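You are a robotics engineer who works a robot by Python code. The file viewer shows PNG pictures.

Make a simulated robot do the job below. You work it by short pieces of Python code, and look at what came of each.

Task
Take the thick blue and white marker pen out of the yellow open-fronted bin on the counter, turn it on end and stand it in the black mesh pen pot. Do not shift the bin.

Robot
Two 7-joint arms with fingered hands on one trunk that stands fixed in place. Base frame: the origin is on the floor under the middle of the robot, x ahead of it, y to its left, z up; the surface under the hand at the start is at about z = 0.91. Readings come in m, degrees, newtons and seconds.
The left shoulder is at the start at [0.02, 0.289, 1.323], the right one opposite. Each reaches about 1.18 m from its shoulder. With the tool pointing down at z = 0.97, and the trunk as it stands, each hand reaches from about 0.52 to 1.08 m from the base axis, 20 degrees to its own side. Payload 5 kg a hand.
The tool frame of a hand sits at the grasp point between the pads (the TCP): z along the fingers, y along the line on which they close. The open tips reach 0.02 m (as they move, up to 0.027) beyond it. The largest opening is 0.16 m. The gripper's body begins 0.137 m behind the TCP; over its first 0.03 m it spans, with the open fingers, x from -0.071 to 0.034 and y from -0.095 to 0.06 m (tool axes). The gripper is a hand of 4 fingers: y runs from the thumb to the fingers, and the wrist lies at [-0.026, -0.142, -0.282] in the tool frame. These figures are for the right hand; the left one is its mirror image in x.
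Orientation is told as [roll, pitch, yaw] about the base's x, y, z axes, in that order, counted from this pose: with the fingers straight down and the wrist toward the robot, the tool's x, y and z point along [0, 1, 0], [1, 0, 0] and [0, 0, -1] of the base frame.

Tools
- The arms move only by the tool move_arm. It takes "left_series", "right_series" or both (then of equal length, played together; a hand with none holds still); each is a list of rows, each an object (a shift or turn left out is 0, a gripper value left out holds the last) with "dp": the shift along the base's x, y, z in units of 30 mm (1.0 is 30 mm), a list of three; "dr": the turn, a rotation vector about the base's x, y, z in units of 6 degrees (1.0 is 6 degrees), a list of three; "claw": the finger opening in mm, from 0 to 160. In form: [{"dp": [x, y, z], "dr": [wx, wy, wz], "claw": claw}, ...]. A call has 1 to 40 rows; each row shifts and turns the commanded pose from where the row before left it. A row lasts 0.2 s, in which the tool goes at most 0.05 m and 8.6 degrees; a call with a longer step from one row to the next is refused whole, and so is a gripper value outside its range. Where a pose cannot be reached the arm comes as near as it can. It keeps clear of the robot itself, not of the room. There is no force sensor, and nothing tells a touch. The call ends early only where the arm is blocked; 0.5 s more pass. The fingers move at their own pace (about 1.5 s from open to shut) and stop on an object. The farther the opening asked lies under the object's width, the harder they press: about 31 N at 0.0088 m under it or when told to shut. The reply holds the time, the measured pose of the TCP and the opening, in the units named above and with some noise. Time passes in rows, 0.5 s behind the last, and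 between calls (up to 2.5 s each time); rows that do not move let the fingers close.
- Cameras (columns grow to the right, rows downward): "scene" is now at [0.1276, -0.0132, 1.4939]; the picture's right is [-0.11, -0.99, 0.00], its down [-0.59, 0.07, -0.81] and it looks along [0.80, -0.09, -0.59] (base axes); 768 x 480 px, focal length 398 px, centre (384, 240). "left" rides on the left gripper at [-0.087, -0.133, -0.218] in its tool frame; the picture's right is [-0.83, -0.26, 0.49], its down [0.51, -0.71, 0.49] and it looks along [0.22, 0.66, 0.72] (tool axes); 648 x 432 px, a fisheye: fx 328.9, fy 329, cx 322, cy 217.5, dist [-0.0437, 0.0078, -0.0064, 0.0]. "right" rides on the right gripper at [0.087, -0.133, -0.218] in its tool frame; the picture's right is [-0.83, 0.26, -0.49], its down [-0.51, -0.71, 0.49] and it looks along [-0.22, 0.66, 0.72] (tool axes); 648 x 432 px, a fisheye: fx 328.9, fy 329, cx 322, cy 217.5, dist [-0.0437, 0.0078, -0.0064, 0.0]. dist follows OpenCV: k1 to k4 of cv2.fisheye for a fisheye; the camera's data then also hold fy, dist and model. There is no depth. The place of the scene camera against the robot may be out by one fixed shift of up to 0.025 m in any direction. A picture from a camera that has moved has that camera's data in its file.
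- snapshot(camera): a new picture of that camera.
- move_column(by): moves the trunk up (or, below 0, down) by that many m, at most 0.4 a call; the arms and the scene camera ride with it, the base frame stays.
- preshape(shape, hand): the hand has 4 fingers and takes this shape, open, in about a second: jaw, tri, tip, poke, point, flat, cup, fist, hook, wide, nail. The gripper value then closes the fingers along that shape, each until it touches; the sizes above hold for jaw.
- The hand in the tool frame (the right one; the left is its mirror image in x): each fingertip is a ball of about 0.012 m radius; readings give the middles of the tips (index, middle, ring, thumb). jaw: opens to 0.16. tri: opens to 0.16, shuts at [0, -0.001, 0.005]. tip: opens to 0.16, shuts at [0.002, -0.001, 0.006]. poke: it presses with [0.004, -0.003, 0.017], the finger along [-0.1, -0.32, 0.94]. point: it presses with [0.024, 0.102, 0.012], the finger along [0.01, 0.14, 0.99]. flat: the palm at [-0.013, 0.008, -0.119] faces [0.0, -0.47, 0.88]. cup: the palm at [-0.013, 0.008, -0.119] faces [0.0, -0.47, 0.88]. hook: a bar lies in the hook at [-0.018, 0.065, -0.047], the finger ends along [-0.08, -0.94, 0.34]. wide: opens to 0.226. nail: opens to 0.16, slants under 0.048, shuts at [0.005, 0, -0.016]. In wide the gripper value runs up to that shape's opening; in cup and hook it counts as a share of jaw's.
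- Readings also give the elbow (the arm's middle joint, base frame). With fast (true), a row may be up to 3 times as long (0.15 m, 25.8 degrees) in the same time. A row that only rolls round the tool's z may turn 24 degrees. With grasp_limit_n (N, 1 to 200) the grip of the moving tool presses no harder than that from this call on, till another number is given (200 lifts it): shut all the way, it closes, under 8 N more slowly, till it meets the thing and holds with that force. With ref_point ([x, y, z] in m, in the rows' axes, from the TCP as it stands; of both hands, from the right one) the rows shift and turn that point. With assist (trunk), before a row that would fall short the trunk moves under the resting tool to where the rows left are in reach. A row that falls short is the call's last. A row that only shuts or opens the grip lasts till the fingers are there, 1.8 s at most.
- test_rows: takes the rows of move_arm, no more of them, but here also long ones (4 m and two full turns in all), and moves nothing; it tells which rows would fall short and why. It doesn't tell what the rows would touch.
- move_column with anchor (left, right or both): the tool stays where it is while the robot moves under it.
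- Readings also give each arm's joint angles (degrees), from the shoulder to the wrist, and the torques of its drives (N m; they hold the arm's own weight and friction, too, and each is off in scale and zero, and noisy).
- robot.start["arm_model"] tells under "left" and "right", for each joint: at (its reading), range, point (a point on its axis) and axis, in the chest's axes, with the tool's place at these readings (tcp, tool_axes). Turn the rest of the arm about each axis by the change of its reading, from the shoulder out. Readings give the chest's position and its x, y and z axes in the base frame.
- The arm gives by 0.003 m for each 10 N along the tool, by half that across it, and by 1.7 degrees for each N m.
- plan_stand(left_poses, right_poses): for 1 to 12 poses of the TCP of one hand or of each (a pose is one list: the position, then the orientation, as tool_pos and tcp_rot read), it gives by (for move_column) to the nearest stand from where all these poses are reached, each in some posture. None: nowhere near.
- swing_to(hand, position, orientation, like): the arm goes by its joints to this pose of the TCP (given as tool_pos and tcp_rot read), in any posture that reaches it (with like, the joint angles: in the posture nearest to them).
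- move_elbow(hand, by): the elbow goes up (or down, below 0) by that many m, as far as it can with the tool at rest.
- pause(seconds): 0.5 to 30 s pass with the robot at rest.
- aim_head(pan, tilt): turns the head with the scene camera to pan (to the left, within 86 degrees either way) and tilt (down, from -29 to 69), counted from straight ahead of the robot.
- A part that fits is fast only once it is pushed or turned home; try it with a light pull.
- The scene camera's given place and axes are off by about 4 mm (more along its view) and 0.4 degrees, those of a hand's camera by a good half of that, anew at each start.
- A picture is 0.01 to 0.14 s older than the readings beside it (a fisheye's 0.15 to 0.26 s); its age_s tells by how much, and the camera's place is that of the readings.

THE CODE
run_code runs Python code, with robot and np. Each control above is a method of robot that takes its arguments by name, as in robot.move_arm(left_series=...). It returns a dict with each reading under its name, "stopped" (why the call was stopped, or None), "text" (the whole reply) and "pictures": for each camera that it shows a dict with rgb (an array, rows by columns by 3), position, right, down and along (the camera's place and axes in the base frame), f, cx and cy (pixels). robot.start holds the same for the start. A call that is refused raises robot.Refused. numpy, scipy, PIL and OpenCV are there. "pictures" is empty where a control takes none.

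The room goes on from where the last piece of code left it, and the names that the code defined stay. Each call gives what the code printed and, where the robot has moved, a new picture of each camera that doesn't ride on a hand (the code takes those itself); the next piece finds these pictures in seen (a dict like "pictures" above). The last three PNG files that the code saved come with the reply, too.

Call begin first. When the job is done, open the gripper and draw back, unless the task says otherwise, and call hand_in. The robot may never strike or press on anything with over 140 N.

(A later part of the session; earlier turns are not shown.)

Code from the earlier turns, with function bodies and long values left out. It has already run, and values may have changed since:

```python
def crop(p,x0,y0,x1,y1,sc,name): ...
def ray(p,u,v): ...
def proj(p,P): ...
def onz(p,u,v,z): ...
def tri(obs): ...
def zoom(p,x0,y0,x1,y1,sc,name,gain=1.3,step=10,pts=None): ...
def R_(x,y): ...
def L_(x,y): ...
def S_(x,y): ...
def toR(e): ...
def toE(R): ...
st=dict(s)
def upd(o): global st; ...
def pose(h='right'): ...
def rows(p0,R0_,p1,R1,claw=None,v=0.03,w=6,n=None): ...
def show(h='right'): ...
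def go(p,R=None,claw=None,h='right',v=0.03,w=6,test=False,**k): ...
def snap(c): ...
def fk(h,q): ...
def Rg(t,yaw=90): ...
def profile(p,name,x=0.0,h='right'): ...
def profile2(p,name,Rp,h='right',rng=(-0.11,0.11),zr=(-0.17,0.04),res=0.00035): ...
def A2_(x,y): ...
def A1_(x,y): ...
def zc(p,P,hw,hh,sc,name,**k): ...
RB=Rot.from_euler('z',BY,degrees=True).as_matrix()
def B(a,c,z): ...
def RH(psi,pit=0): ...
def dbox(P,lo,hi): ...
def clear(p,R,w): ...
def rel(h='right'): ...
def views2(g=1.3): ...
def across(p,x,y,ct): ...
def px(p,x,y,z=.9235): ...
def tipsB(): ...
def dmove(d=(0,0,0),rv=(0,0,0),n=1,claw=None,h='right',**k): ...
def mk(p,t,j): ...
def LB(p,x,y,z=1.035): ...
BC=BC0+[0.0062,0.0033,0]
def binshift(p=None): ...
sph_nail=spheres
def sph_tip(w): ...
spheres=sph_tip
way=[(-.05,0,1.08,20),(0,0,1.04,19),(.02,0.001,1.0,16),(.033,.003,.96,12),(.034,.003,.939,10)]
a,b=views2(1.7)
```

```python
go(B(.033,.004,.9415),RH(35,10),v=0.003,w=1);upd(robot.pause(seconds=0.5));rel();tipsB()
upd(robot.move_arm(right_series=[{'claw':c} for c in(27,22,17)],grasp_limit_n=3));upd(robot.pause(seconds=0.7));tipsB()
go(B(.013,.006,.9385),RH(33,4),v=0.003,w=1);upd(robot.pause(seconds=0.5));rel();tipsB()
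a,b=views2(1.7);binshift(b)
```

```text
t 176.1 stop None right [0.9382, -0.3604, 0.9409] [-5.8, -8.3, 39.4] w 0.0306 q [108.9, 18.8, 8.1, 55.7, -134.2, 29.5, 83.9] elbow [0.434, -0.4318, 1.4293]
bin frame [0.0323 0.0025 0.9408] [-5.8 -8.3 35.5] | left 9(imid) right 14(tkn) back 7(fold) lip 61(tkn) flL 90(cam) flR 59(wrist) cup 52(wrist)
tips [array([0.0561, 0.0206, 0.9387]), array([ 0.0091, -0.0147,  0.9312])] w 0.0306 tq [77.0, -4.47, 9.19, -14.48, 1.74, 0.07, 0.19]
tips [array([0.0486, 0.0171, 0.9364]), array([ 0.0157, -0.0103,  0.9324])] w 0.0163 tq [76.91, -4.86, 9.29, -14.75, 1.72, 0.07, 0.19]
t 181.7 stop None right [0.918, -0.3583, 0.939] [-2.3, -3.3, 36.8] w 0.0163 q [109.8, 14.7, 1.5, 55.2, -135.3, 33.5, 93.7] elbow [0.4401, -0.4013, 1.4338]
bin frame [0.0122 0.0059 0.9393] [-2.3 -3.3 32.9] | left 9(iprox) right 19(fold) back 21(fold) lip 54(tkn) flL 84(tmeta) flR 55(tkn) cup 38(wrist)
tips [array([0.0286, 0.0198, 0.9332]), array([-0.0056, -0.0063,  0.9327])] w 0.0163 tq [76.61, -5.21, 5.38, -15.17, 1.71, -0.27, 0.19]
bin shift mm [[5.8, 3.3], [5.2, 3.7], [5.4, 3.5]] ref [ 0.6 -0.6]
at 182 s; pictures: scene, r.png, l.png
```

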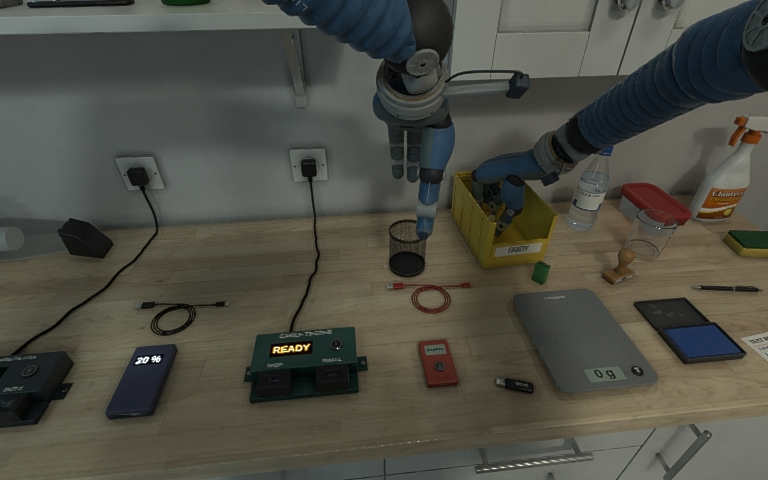

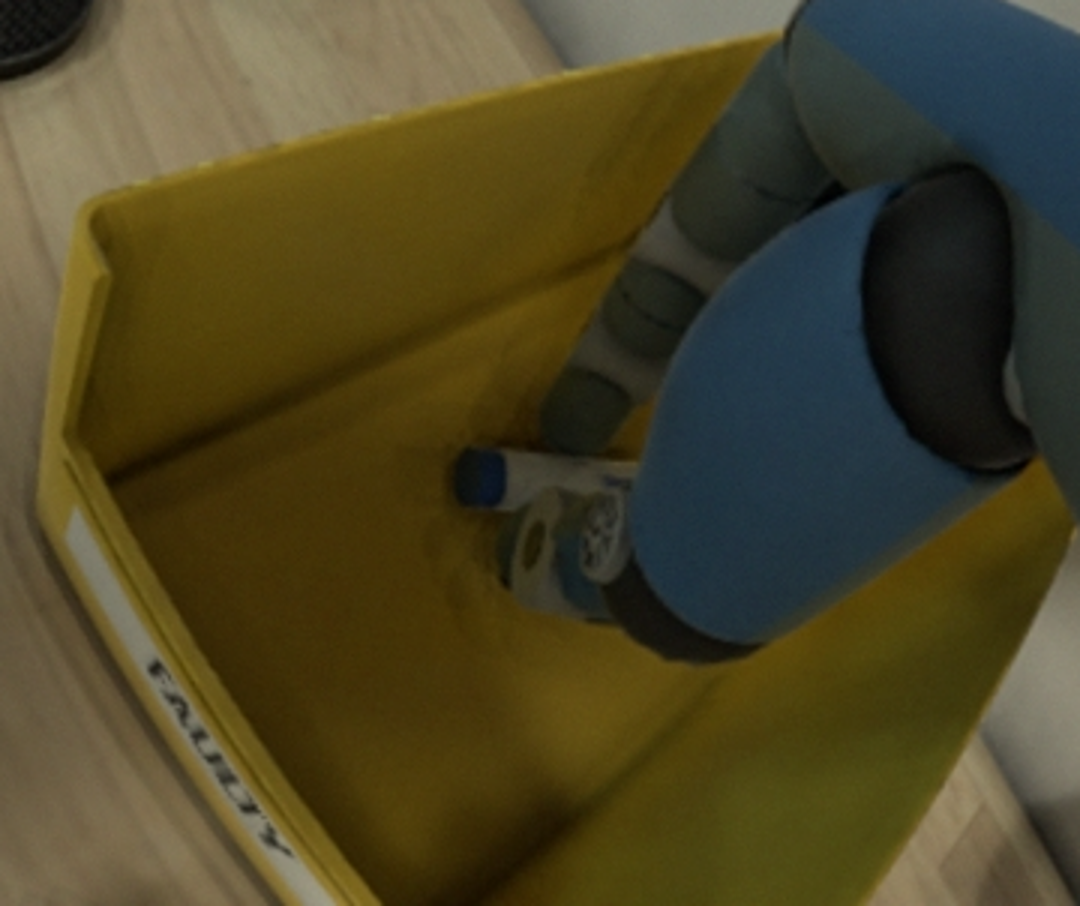

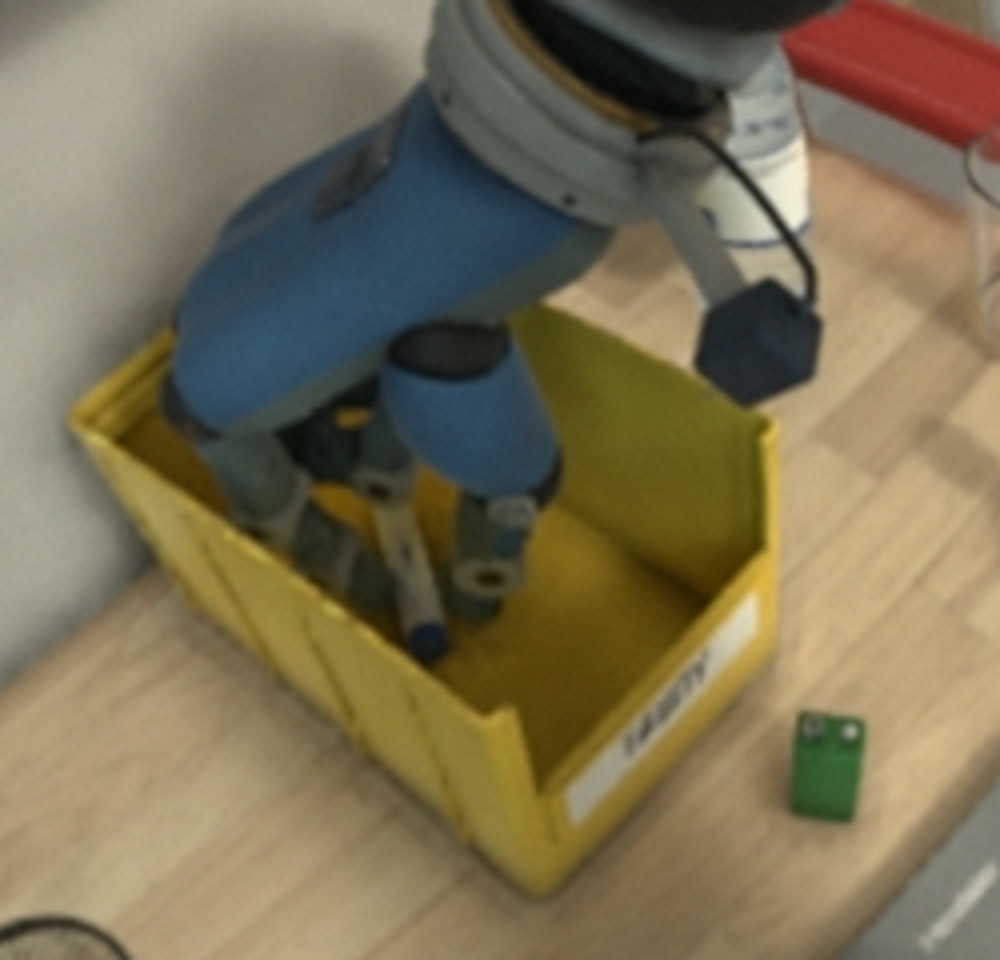

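```python
mk(a,(468,477),(630,485))
T=RB.T@(LB(b,431,646,.9235)-BC);J=RB.T@(LB(b,395,520,.9235)-BC);print(T,J,np.degrees(np.arctan2(*(J-T)[1::-1])))
upd(robot.move_arm(right_series=[{'claw':26}]));upd(robot.pause(seconds=0.5))
go(B(.019,.0025,.9375),RH(39,4),v=0.002,w=1.5);upd(robot.pause(seconds=0.5));rel();tipsB()
upd(robot.move_arm(right_series=[{'claw':0}],grasp_limit_n=3));upd(robot.pause(seconds=1.0));tipsB()
a,b=views2(1.7);binshift(b)
```

```text
tail [-0.0106  0.0234  0.9235] cap end [ 0.1055 -0.0436  0.9235] centre [ 0.0474 -0.0101  0.9235] angle -29.97372490628686
[-0.0044  0.0233  0.9235] [ 0.0579 -0.0146  0.9235] -31.33016961061111
t 184.5 stop None right [0.9248, -0.3604, 0.937] [-1.9, -2.8, 42.8] w 0.0256 q [105.9, 14.6, 0.8, 46.7, -137.0, 41.9, 93.1] elbow [0.4452, -0.4017, 1.4087]
bin frame [0.0191 0.0039 0.9371] [-2.  -3.  38.7] | left 7(imid) right 12(tkn) back 12(fold) lip 61(tkn) flL 95(tmeta) flR 60(tkn) cup 35(wrist)
tips [array([0.0379, 0.0208, 0.9315]), array([-0.0017, -0.0126,  0.9315])] w 0.0256 tq [78.97, -3.59, 5.43, -15.32, 2.11, -0.36, 0.15]
tips [array([0.0305, 0.0185, 0.9319]), array([ 0.0046, -0.0061,  0.9328])] w 0.0074 tq [75.36, -2.95, 4.16, -14.78, 1.72, -0.42, 0.11]
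bin shift mm [[5.8, 3.4], [6.0, 3.1], [5.3, 3.4]] ref [ 0.5 -0.7]
at 187 s; pictures: scene, r.png, l.png
```

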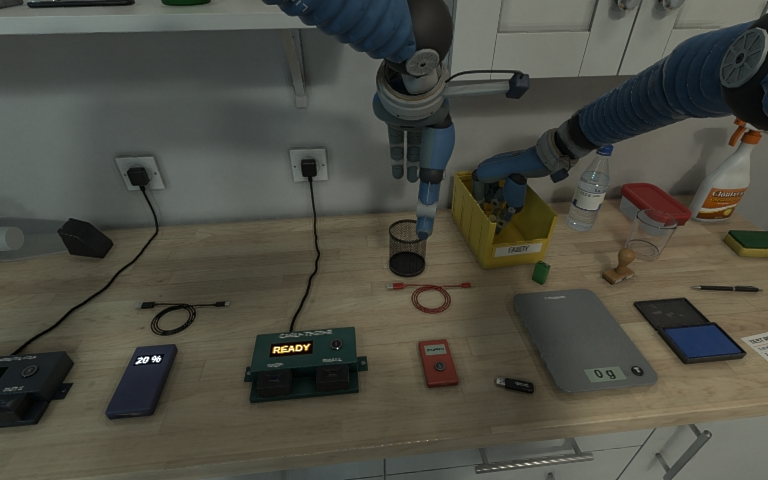

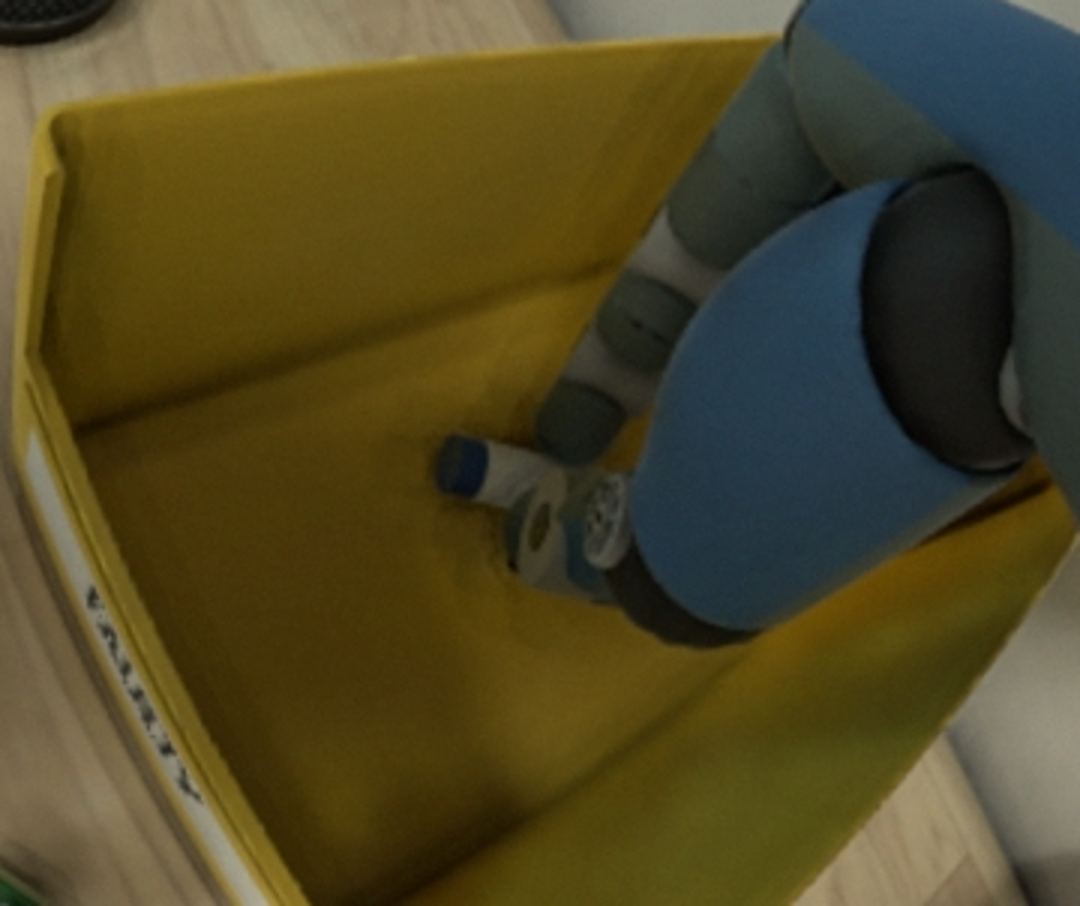

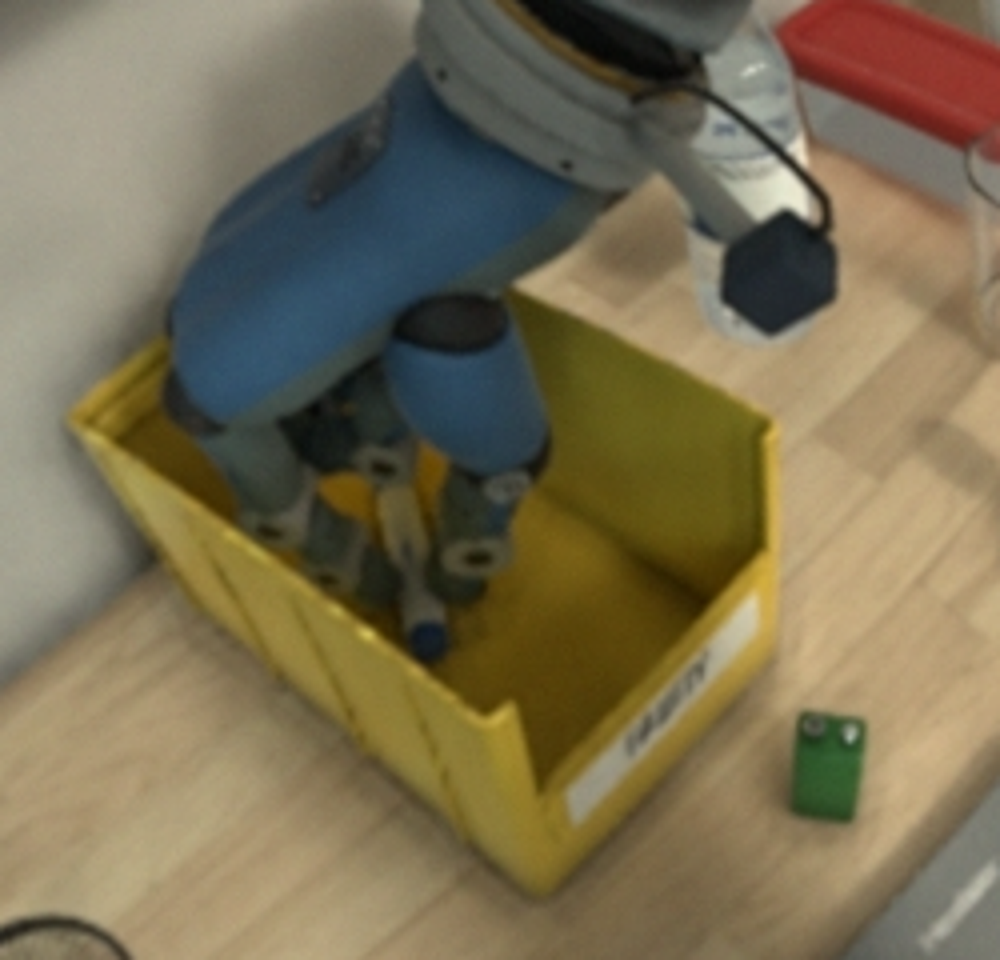

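```python
dmove(RB@[-0.015,0.0,0.0005],n=5);rel();tipsB()
a,b=views2(1.7);binshift(b)
```

```text
bin frame [0.0046 0.0035 0.9369] [-1.8 -3.  38.7] | left 10(iprox) right 15(tkn) back 26(fold) lip 52(tkn) flL 87(tmeta) flR 50(tkn) cup 38(wrist)
tips [array([0.0177, 0.0175, 0.9304]), array([-0.0082, -0.007 ,  0.9312])] w 0.0074 tq [75.7, -4.22, 6.49, -14.27, 1.85, 0.11, 0.18]
bin shift mm [[5.8, 3.4], [5.8, 3.3], [5.3, 3.4]] ref [ 0.5 -0.8]
at 189 s; pictures: scene, r.png, l.png
```

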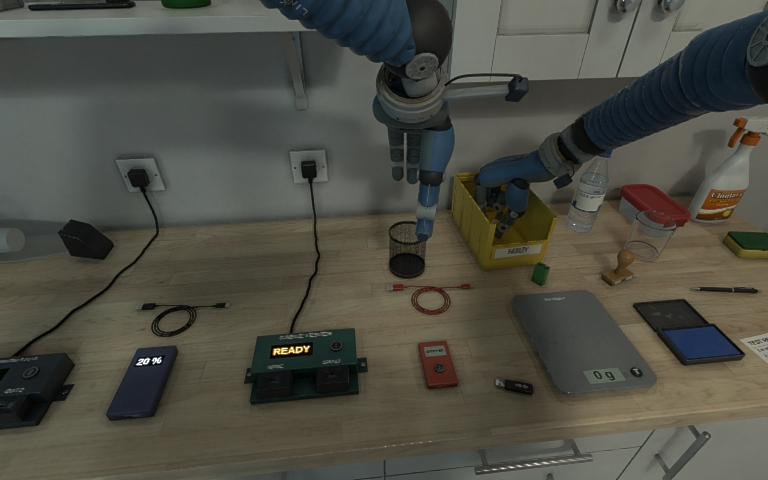

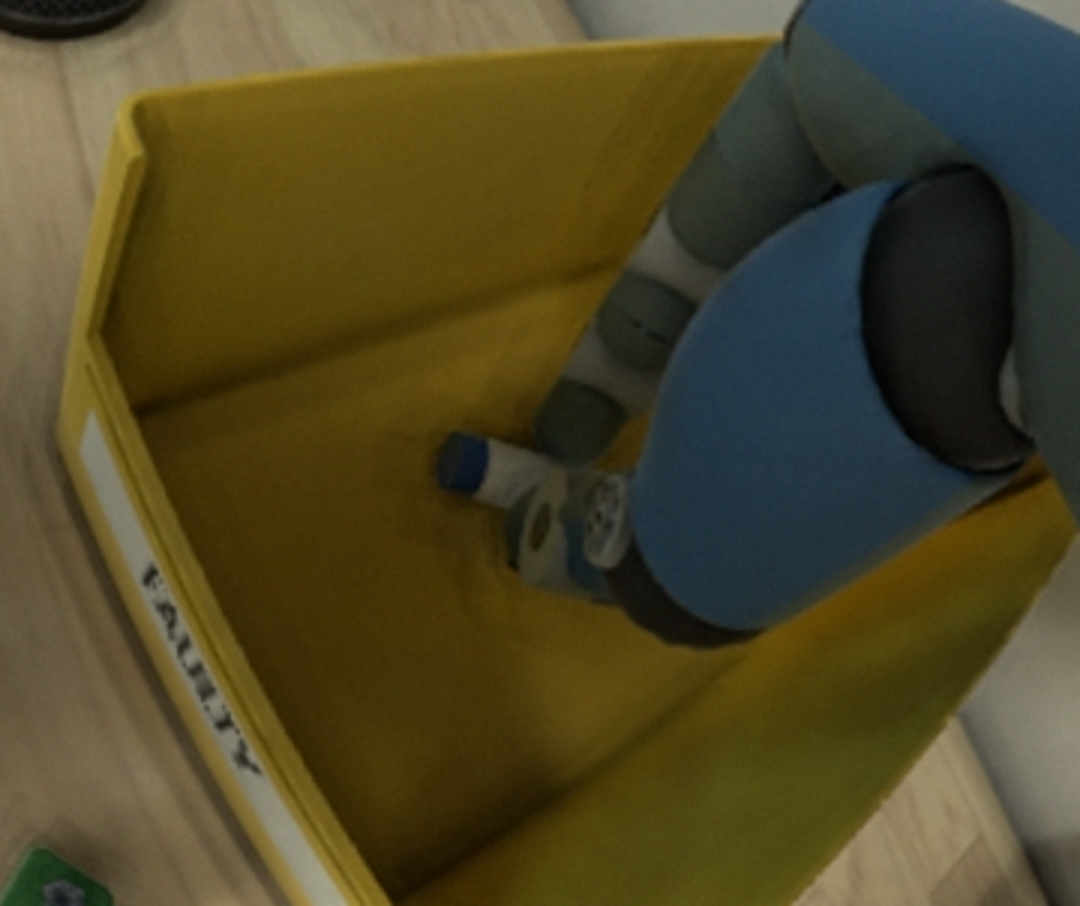

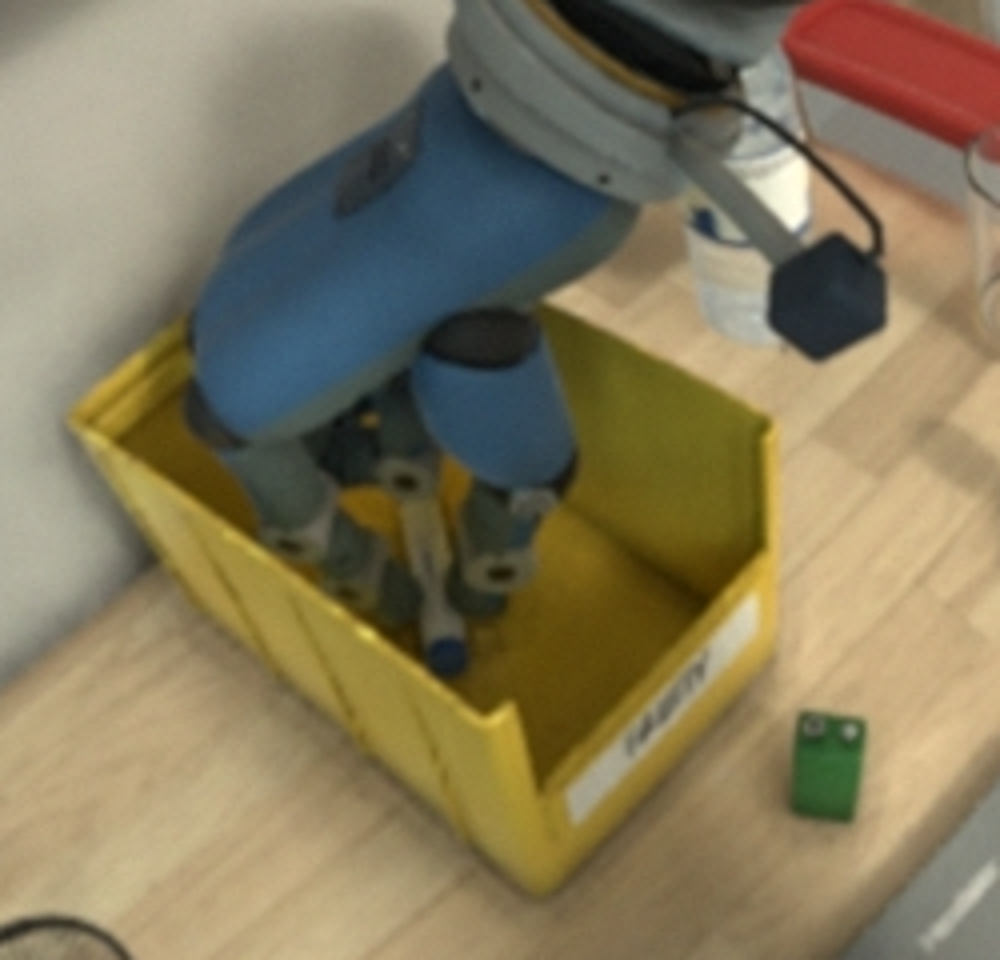

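```python
dmove(RB@[-0.028,0.002,0.0],n=9);rel();tipsB()
upd(robot.move_arm(right_series=[{'claw':28}]));upd(robot.pause(seconds=0.8));tipsB()
a,b=views2(1.7);binshift(b)
```

```text
bin frame [-0.0249  0.0056  0.9385] [-2.  -3.  38.7] | left 7(iprox) right 17(tkn) back 56(fold) lip 24(tprox) flL 71(tmeta) flR 26(tkn) cup 49(wrist)
tips [array([-0.0129,  0.0181,  0.9319]), array([-0.0381, -0.0048,  0.9333])] w 0.0073 tq [71.95, -5.95, 7.09, -13.71, 1.59, 0.44, 0.23]
tips [array([-0.0047,  0.024 ,  0.9323]), array([-0.0458, -0.0108,  0.9328])] w 0.028 tq [74.4, -5.5, 7.84, -14.11, 1.76, 0.29, 0.17]
bin shift mm [[5.6, 3.4], [6.1, 3.3], [5.4, 3.0]] ref [ 0.5 -0.6]
at 193 s; pictures: scene, r.png, l.png
```

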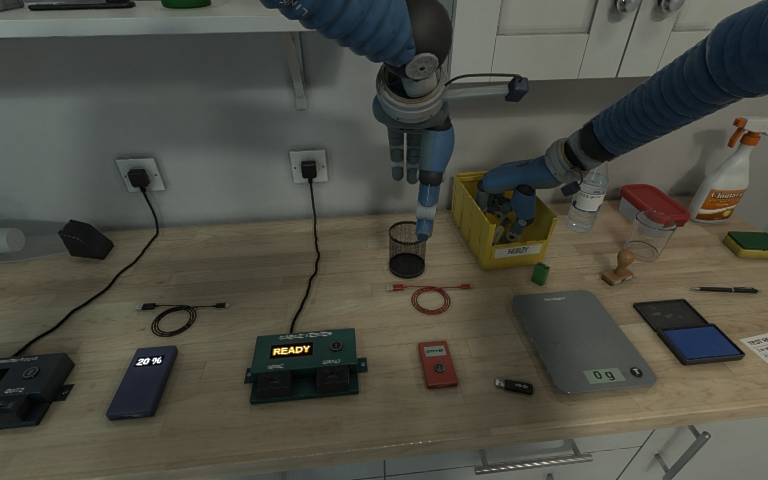

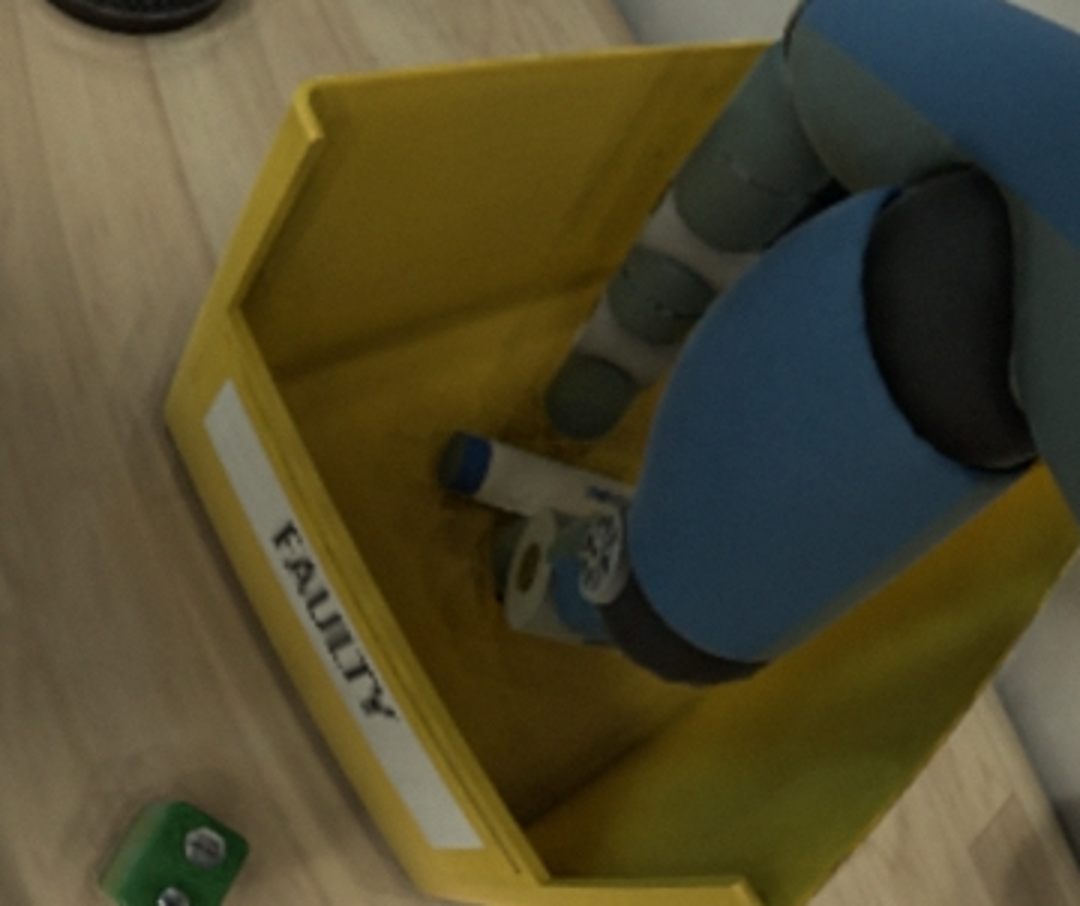

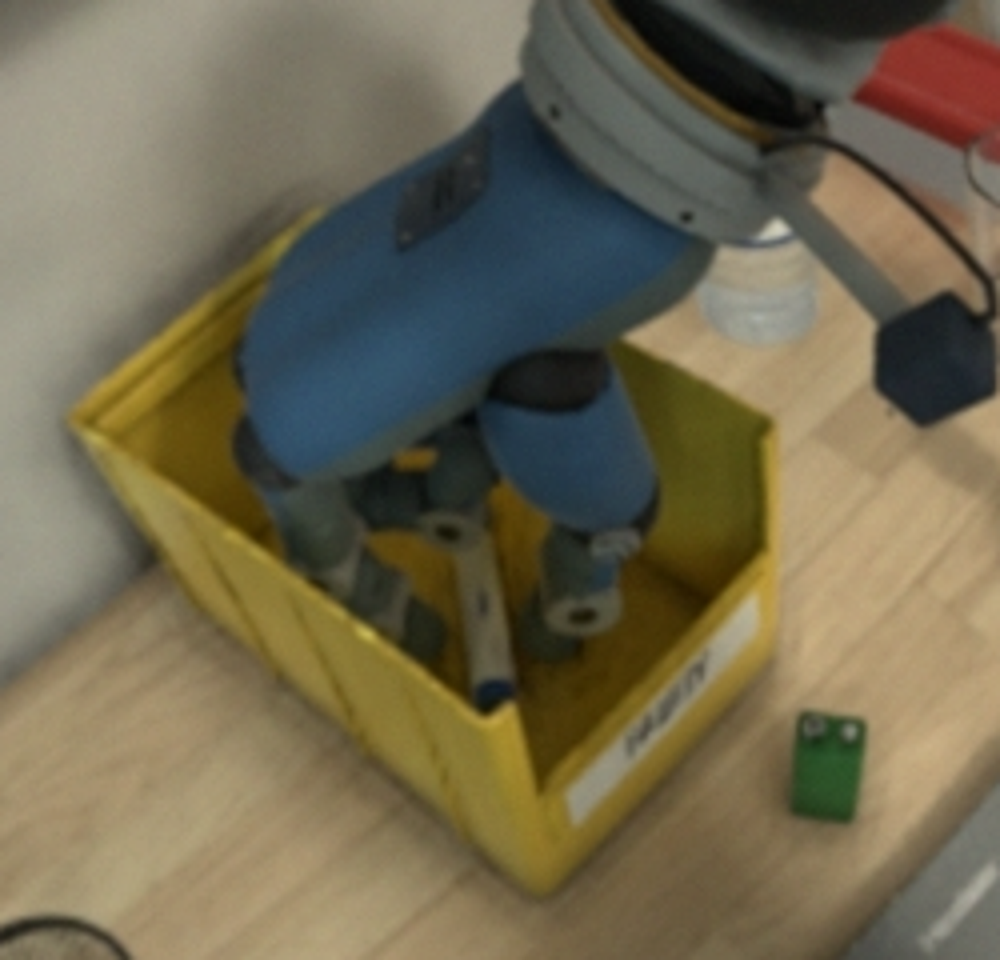

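```python
mk(a,(452,462),(625,508))
T=RB.T@(LB(b,495,700,.9235)-BC);J=RB.T@(LB(b,473,555,.9235)-BC);print(T,J,np.degrees(np.arctan2(*(J-T)[1::-1])))
upd(robot.move_arm(right_series=[{'claw':24}]))
go(B(-.008,-.0055,.9372),RH(38,4),v=0.003,w=1.5);upd(robot.pause(seconds=0.5));rel();tipsB()
upd(robot.move_arm(right_series=[{'claw':0}],grasp_limit_n=3));upd(robot.pause(seconds=0.8));tipsB()
dmove(RB@[0.002,0.011,0.0003],n=5);rel();tipsB()
dmove(RB@[0.0,0.003,0.0],(0,0,-11),n=6);rel();tipsB()
a,b=views2(1.7);binshift(b)
```

```text
tail [-0.0504  0.0256  0.9235] cap end [ 0.0576 -0.0538  0.9235] centre [ 0.0036 -0.0141  0.9235] angle -36.29565978857389
[-0.0437  0.0248  0.9235] [ 0.0149 -0.0215  0.9235] -38.29807679457332
t 195.9 stop None right [0.8988, -0.3714, 0.9379] [-2.6, -3.0, 42.3] w 0.0229 q [110.0, 17.3, 2.7, 56.1, -136.8, 36.7, 87.8] elbow [0.4294, -0.4192, 1.4376]
bin frame [-0.0077 -0.0059  0.9379] [-2.5 -3.2 38.5] | left 17(imid) right 4(tkn) back 39(fold) lip 36(tprox) flL 87(tmeta) flR 31(tkn) cup 43(wrist)
tips [array([0.0102, 0.0115, 0.9322]), array([-0.0272, -0.0223,  0.9326])] w 0.0236 tq [75.56, -5.15, 6.9, -14.24, 1.82, 0.01, 0.16]
tips [array([0.002 , 0.0055, 0.9322]), array([-0.0234, -0.0181,  0.9328])] w 0.0046 tq [73.35, -5.03, 6.21, -14.31, 1.66, 0.0, 0.17]
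bin frame [-0.0053  0.0047  0.9388] [-2.7 -3.  38.4] | left 8(iprox) right 18(tkn) back 37(fold) lip 44(tprox) flL 79(tmeta) flR 42(tkn) cup 41(wrist)
tips [array([0.0042, 0.0155, 0.9327]), array([-0.0201, -0.0081,  0.9335])] w 0.0048 tq [74.77, -5.17, 8.14, -13.64, 1.86, 0.15, 0.18]
bin frame [-0.0067  0.0081  0.9381] [-2.6 -3.2 27.3] | left 10(iprox) right 20(fold) back 41(fold) lip 37(tprox) flL 65(tmeta) flR 45(tkn) cup 53(wrist)
tips [array([0.0042, 0.0178, 0.9315]), array([-0.0241, -0.0012,  0.9325])] w 0.0043 tq [72.75, -6.05, 7.01, -13.45, 1.33, -0.15, 0.23]
bin shift mm [[6.0, 3.6], [1.0, 17.9], [5.4, 3.3]] ref [ 0.2 -1.2]
at 201 s; pictures: scene, r.png, l.png
```

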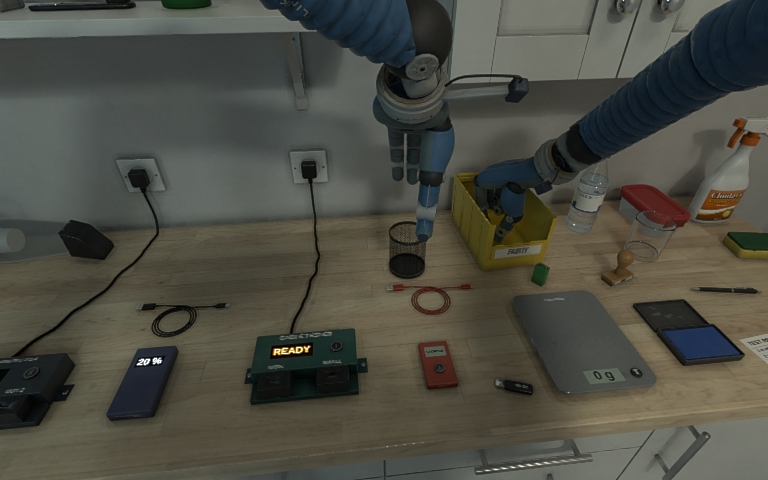

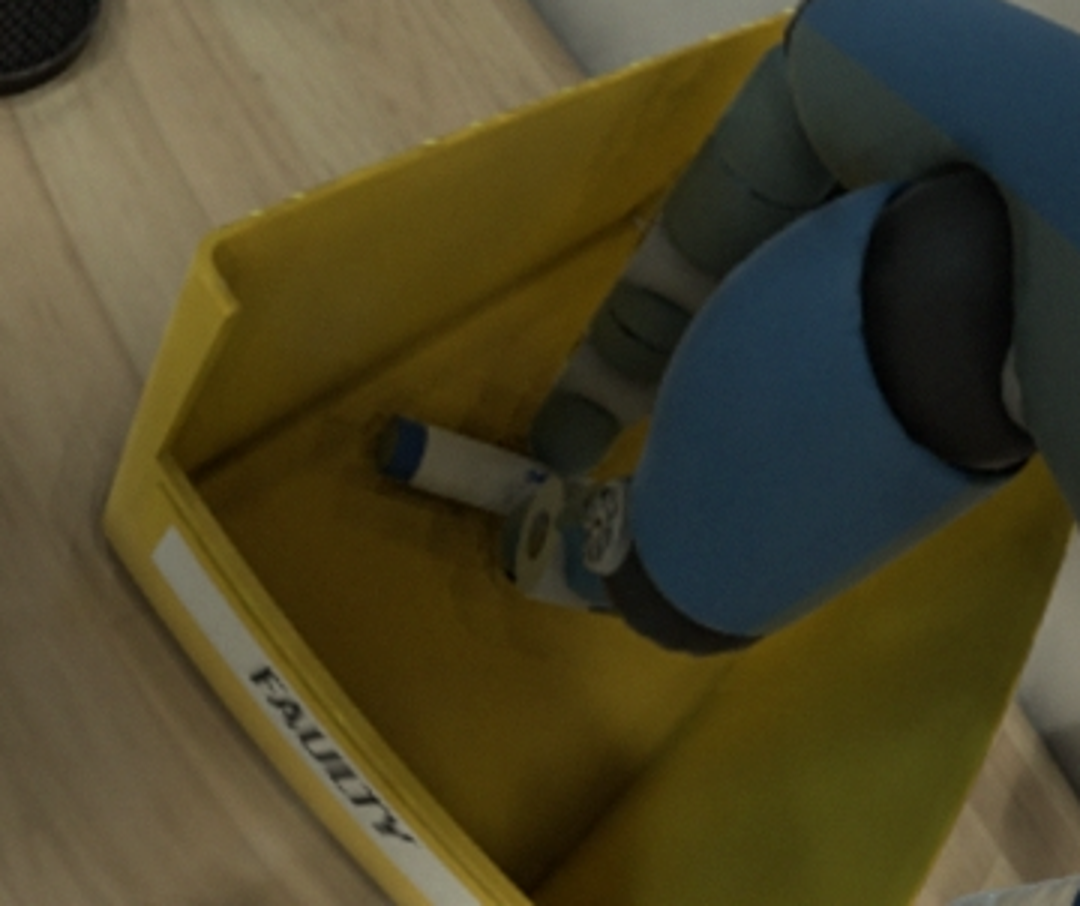

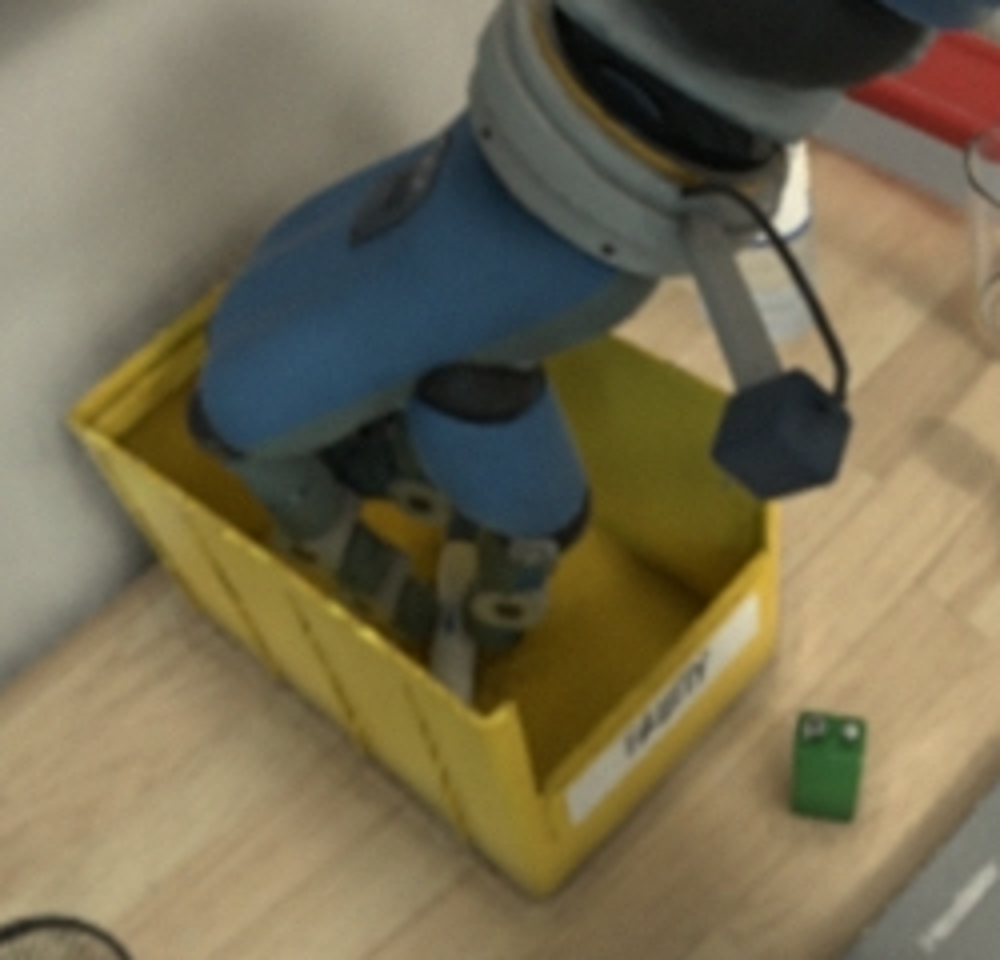

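```python
mk(a,(388,446),(520,487))
dmove((0,0.002,0),(0,0,-2),n=2)
upd(robot.move_arm(right_series=[{'claw':28}]));upd(robot.pause(seconds=0.8));tipsB()
dmove((0,-0.001,0.016),n=4);rel()
go(B(-.006,0.001,0.975),RH(31,9),v=0.006,w=1.5);rel()
go(B(-.008,0,1.02),RH(33,16),v=0.008,w=1.5);rel()
go(B(-.025,0,1.06),RH(33,20),v=0.012,w=2);rel()
go(B(-.06,0,1.085),RH(33,20),v=0.015)
go(B(-.2,0,1.125),RH(33,20),v=0.025)
upd(robot.preshape(shape='nail',hand='right'));spheres=sph_nail
upd(robot.move_arm(right_series=[{'claw':31}],grasp_limit_n=20));upd(robot.pause(seconds=1));print(st['right_grip_width'],st['right_fingertips'])
go(B(-.05,-.003,1.075),RH(33,20),v=0.02)
go(B(-.012,-.003,1.04),RH(33,18),v=0.008,w=2);upd(robot.pause(seconds=0.5));rel()
a,b=views2(1.5);binshift(b)
```

```text
tail [-0.0404  0.0478  0.9235] cap end [ 0.0471 -0.0537  0.9235] centre [ 0.0033 -0.003   0.9235] angle -49.23136792657529
tips [array([0.0181, 0.0229, 0.9313]), array([-0.0304, -0.0021,  0.9304])] w 0.0253 tq [74.11, -5.39, 7.01, -14.33, 1.27, -0.51, 0.15]
bin frame [-0.006   0.0113  0.9538] [-2.5 -3.2 25.2] | left 8(imid) right 22(fold) back 41(fold) lip 34(tprox) flL 63(tmeta) flR 44(tkn) cup 42(wrist)
t 207.5 stop None right [0.9028, -0.3652, 0.975] [-4.9, -7.5, 35.5] w 0.0253 q [117.4, 21.1, 7.6, 68.2, -134.5, 23.3, 84.5] elbow [0.409, -0.4463, 1.4845]
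bin frame [-0.0034  0.0002  0.975 ] [-4.9 -7.5 31.6] | left 15(imid) right 13(fold) back 43(fold) lip 40(tprox) flL 81(tmeta) flR 32(tkn) cup 43(wrist)
t 209.1 stop None right [0.8953, -0.3659, 1.0212] [-9.0, -13.8, 37.6] w 0.0253 q [122.0, 30.1, 16.3, 76.9, -135.0, 15.1, 72.7] elbow [0.372, -0.5049, 1.5039]
bin frame [-0.0109  0.      1.0212] [ -9.  -13.8  33.7] | left 27(imid) right 21(tprox) back 76(imid) lip 54(tprox) flL 82(tprox) flR 37(tprox) cup 52(wrist)
t 210.5 stop None right [0.8815, -0.3676, 1.0582] [-11.1, -16.5, 38.5] w 0.0256 q [126.5, 34.8, 18.7, 83.2, -134.5, 11.0, 67.1] elbow [0.3385, -0.5342, 1.5181]
bin frame [-0.0248 -0.0007  1.0582] [-11.1 -16.5  34.6] | left 47(imid) right 32(tprox) back 100(imid) lip 75(tprox) flL 81(tprox) flR 39(tprox) cup 49(palm)
t 211.7 stop None right [0.8457, -0.3707, 1.0858] [-11.1, -16.6, 38.6] w 0.0256 q [133.0, 37.3, 16.3, 90.4, -133.8, 9.0, 65.7] elbow [0.306, -0.5536, 1.5479]
t 213.4 stop None right [0.7086, -0.378, 1.1244] [-11.2, -16.9, 38.6] w 0.0256 q [153.8, 47.7, 6.8, 113.6, -137.2, 0.6, 63.2] elbow [0.1861, -0.6152, 1.5836]
0.0312 [[0.0043, 0.0281, -0.015], [-0.0151, -0.0058, -0.0734], [-0.045, -0.0117, -0.0856], [0.0031, -0.0293, -0.0173]]
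t 220.3 stop None right [0.8556, -0.3704, 1.0758] [-11.1, -16.6, 38.8] w 0.0312 q [131.2, 36.6, 16.9, 88.4, -134.0, 9.8, 66.0] elbow [0.3169, -0.5459, 1.5404]
t 222.2 stop None right [0.8957, -0.3681, 1.0389] [-10.3, -15.2, 38.1] w 0.0312 q [123.6, 32.3, 17.9, 78.8, -136.5, 13.5, 71.5] elbow [0.3566, -0.5203, 1.5089]
bin frame [-0.0106 -0.0022  1.0391] [-10.2 -15.4  34.3] | left 36(imid) right 13(tprox) back 78(imid) lip 52(tprox) flL 83(tprox) flR 22(tprox) cup 47(wrist)
bin shift mm [[6.7, 4.1], [7.2, 4.0], [6.2, 3.5]] ref [-0.2 -0.9]
at 223 s; pictures: scene, r.png, l.png
```

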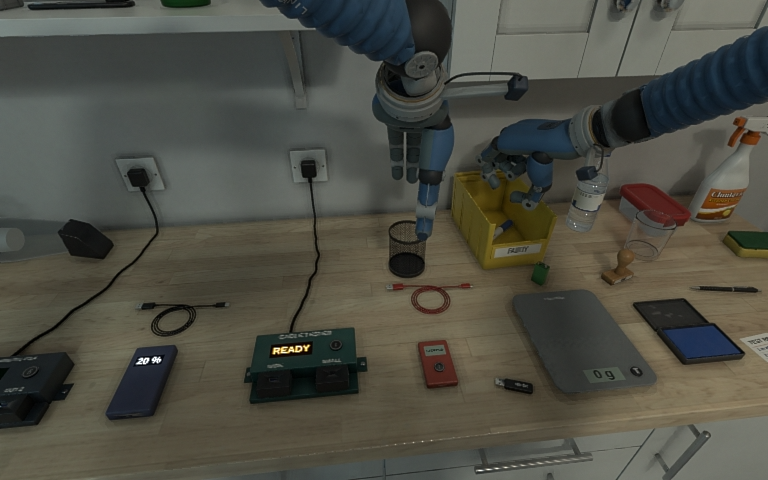

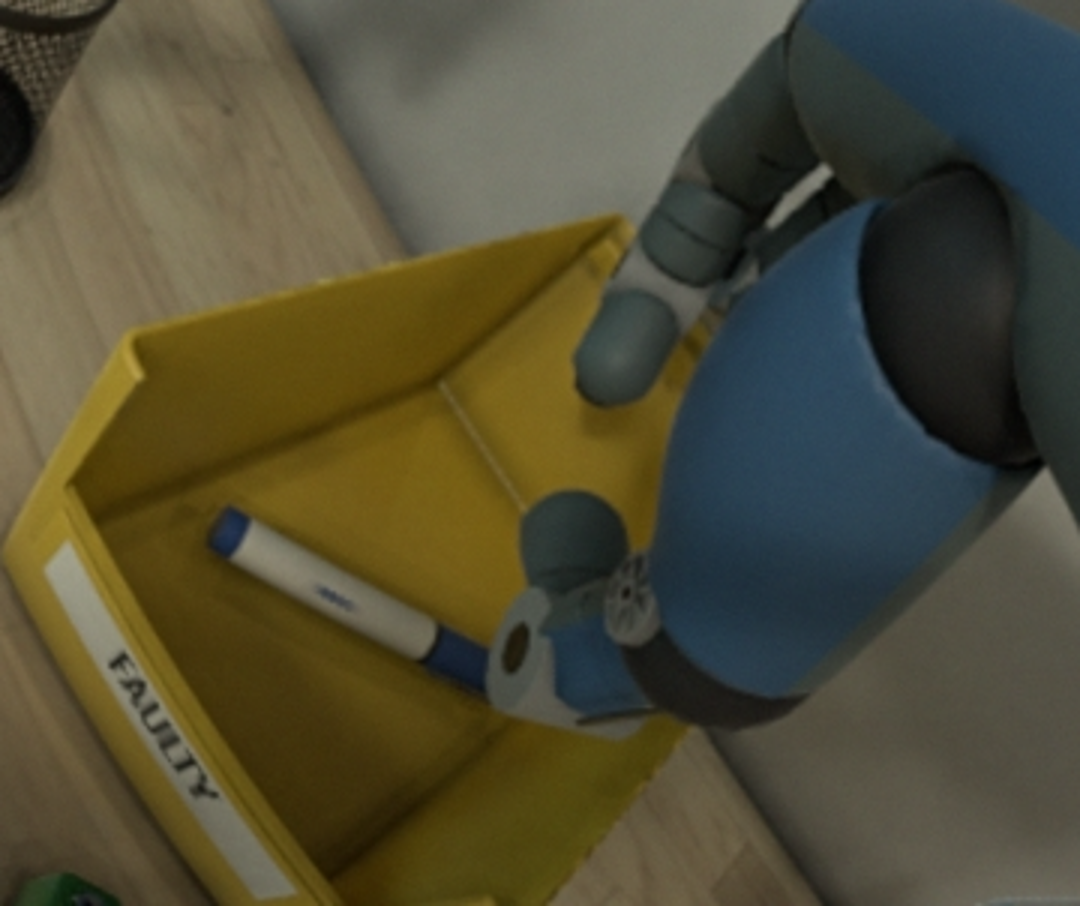

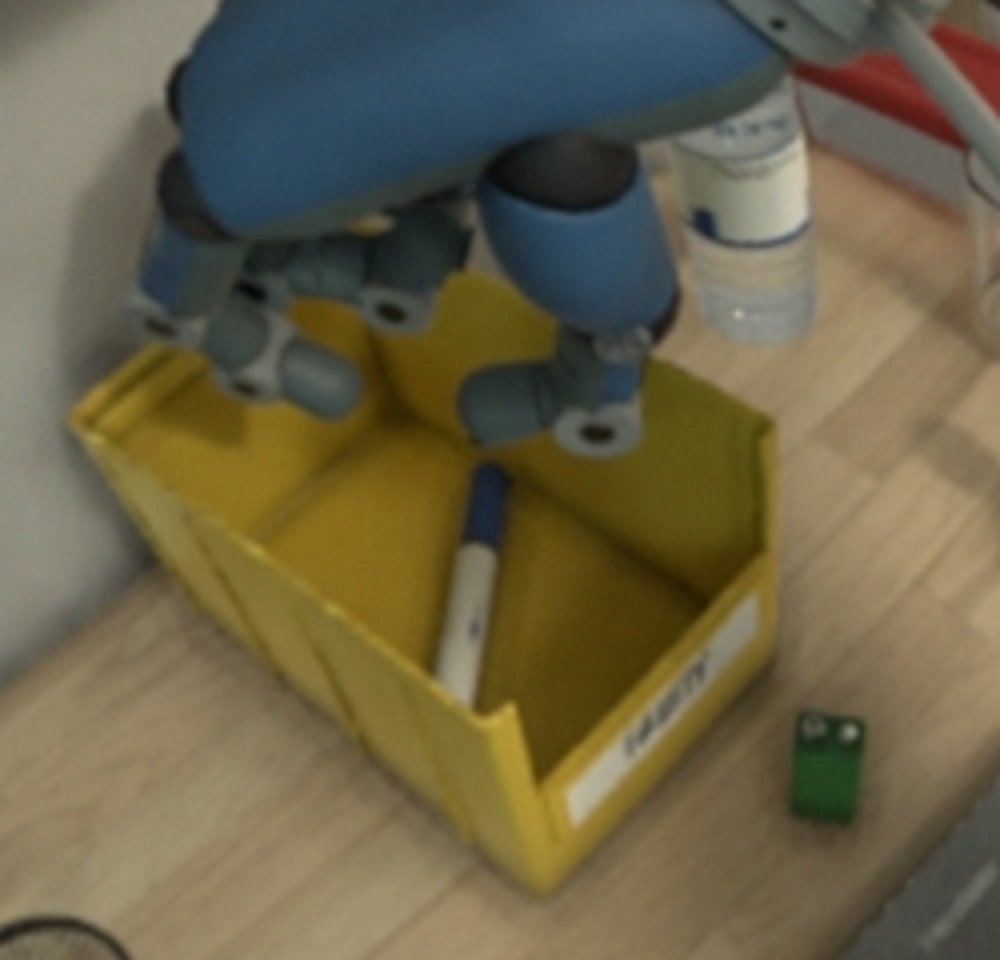

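```python
mk(a,(222,529),(428,641))
T=RB.T@(LB(b,456,690,.9235)-BC);J=RB.T@(LB(b,490,472,.9235)-BC);print(T,J,np.degrees(np.arctan2(*(J-T)[1::-1])))
go(B(-.002,-.003,0.99),RH(33,13),v=0.006,w=1.5);rel()
go(B(-.0,-.003,0.945),RH(33,6),v=0.005,w=1.5);upd(robot.pause(seconds=0.5));rel();tipsB()
a,b=views2(1.7);binshift(b)
```

```text
tail [-0.0412  0.0461  0.9235] cap end [ 0.0386 -0.0615  0.9235] centre [-0.0013 -0.0077  0.9235] angle -53.42393115234351
[-0.0279  0.0317  0.9235] [ 0.0417 -0.061   0.9235] -53.109173490042316
t 225.0 stop None right [0.9048, -0.3671, 0.9905] [-7.2, -10.9, 37.1] w 0.0312 q [118.5, 25.4, 12.2, 71.1, -134.3, 19.9, 77.4] elbow [0.3959, -0.4733, 1.488]
bin frame [-0.0015 -0.0018  0.9905] [ -7.2 -10.9  33.2] | left 13(imid) right 12(tprox) back 52(imid) lip 26(tprox) flL 83(tkn) flR 24(tkn) cup 50(wrist)
t 227.3 stop None right [0.9063, -0.3691, 0.9433] [-3.2, -4.5, 37.5] w 0.0312 q [111.9, 18.6, 5.3, 60.1, -137.1, 30.1, 89.1] elbow [0.4276, -0.4296, 1.4523]
bin frame [-0.0006 -0.0042  0.9434] [-3.3 -4.7 33.7] | left 6(imid) right 7(tkn) back 39(fold) lip 23(tprox) flL 82(tmeta) flR 25(tkn) cup 46(wrist)
tips [array([0.0188, 0.015 , 0.9604]), array([-0.0283, -0.0177,  0.958 ])] w 0.0312 tq [74.63, -5.81, 8.54, -14.52, 1.62, -0.16, 0.21]
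bin shift mm [[5.5, 3.5], [6.2, 3.4], [5.4, 3.0]] ref [ 0.5 -0.5]
at 228 s; pictures: scene, r.png, l.png
```

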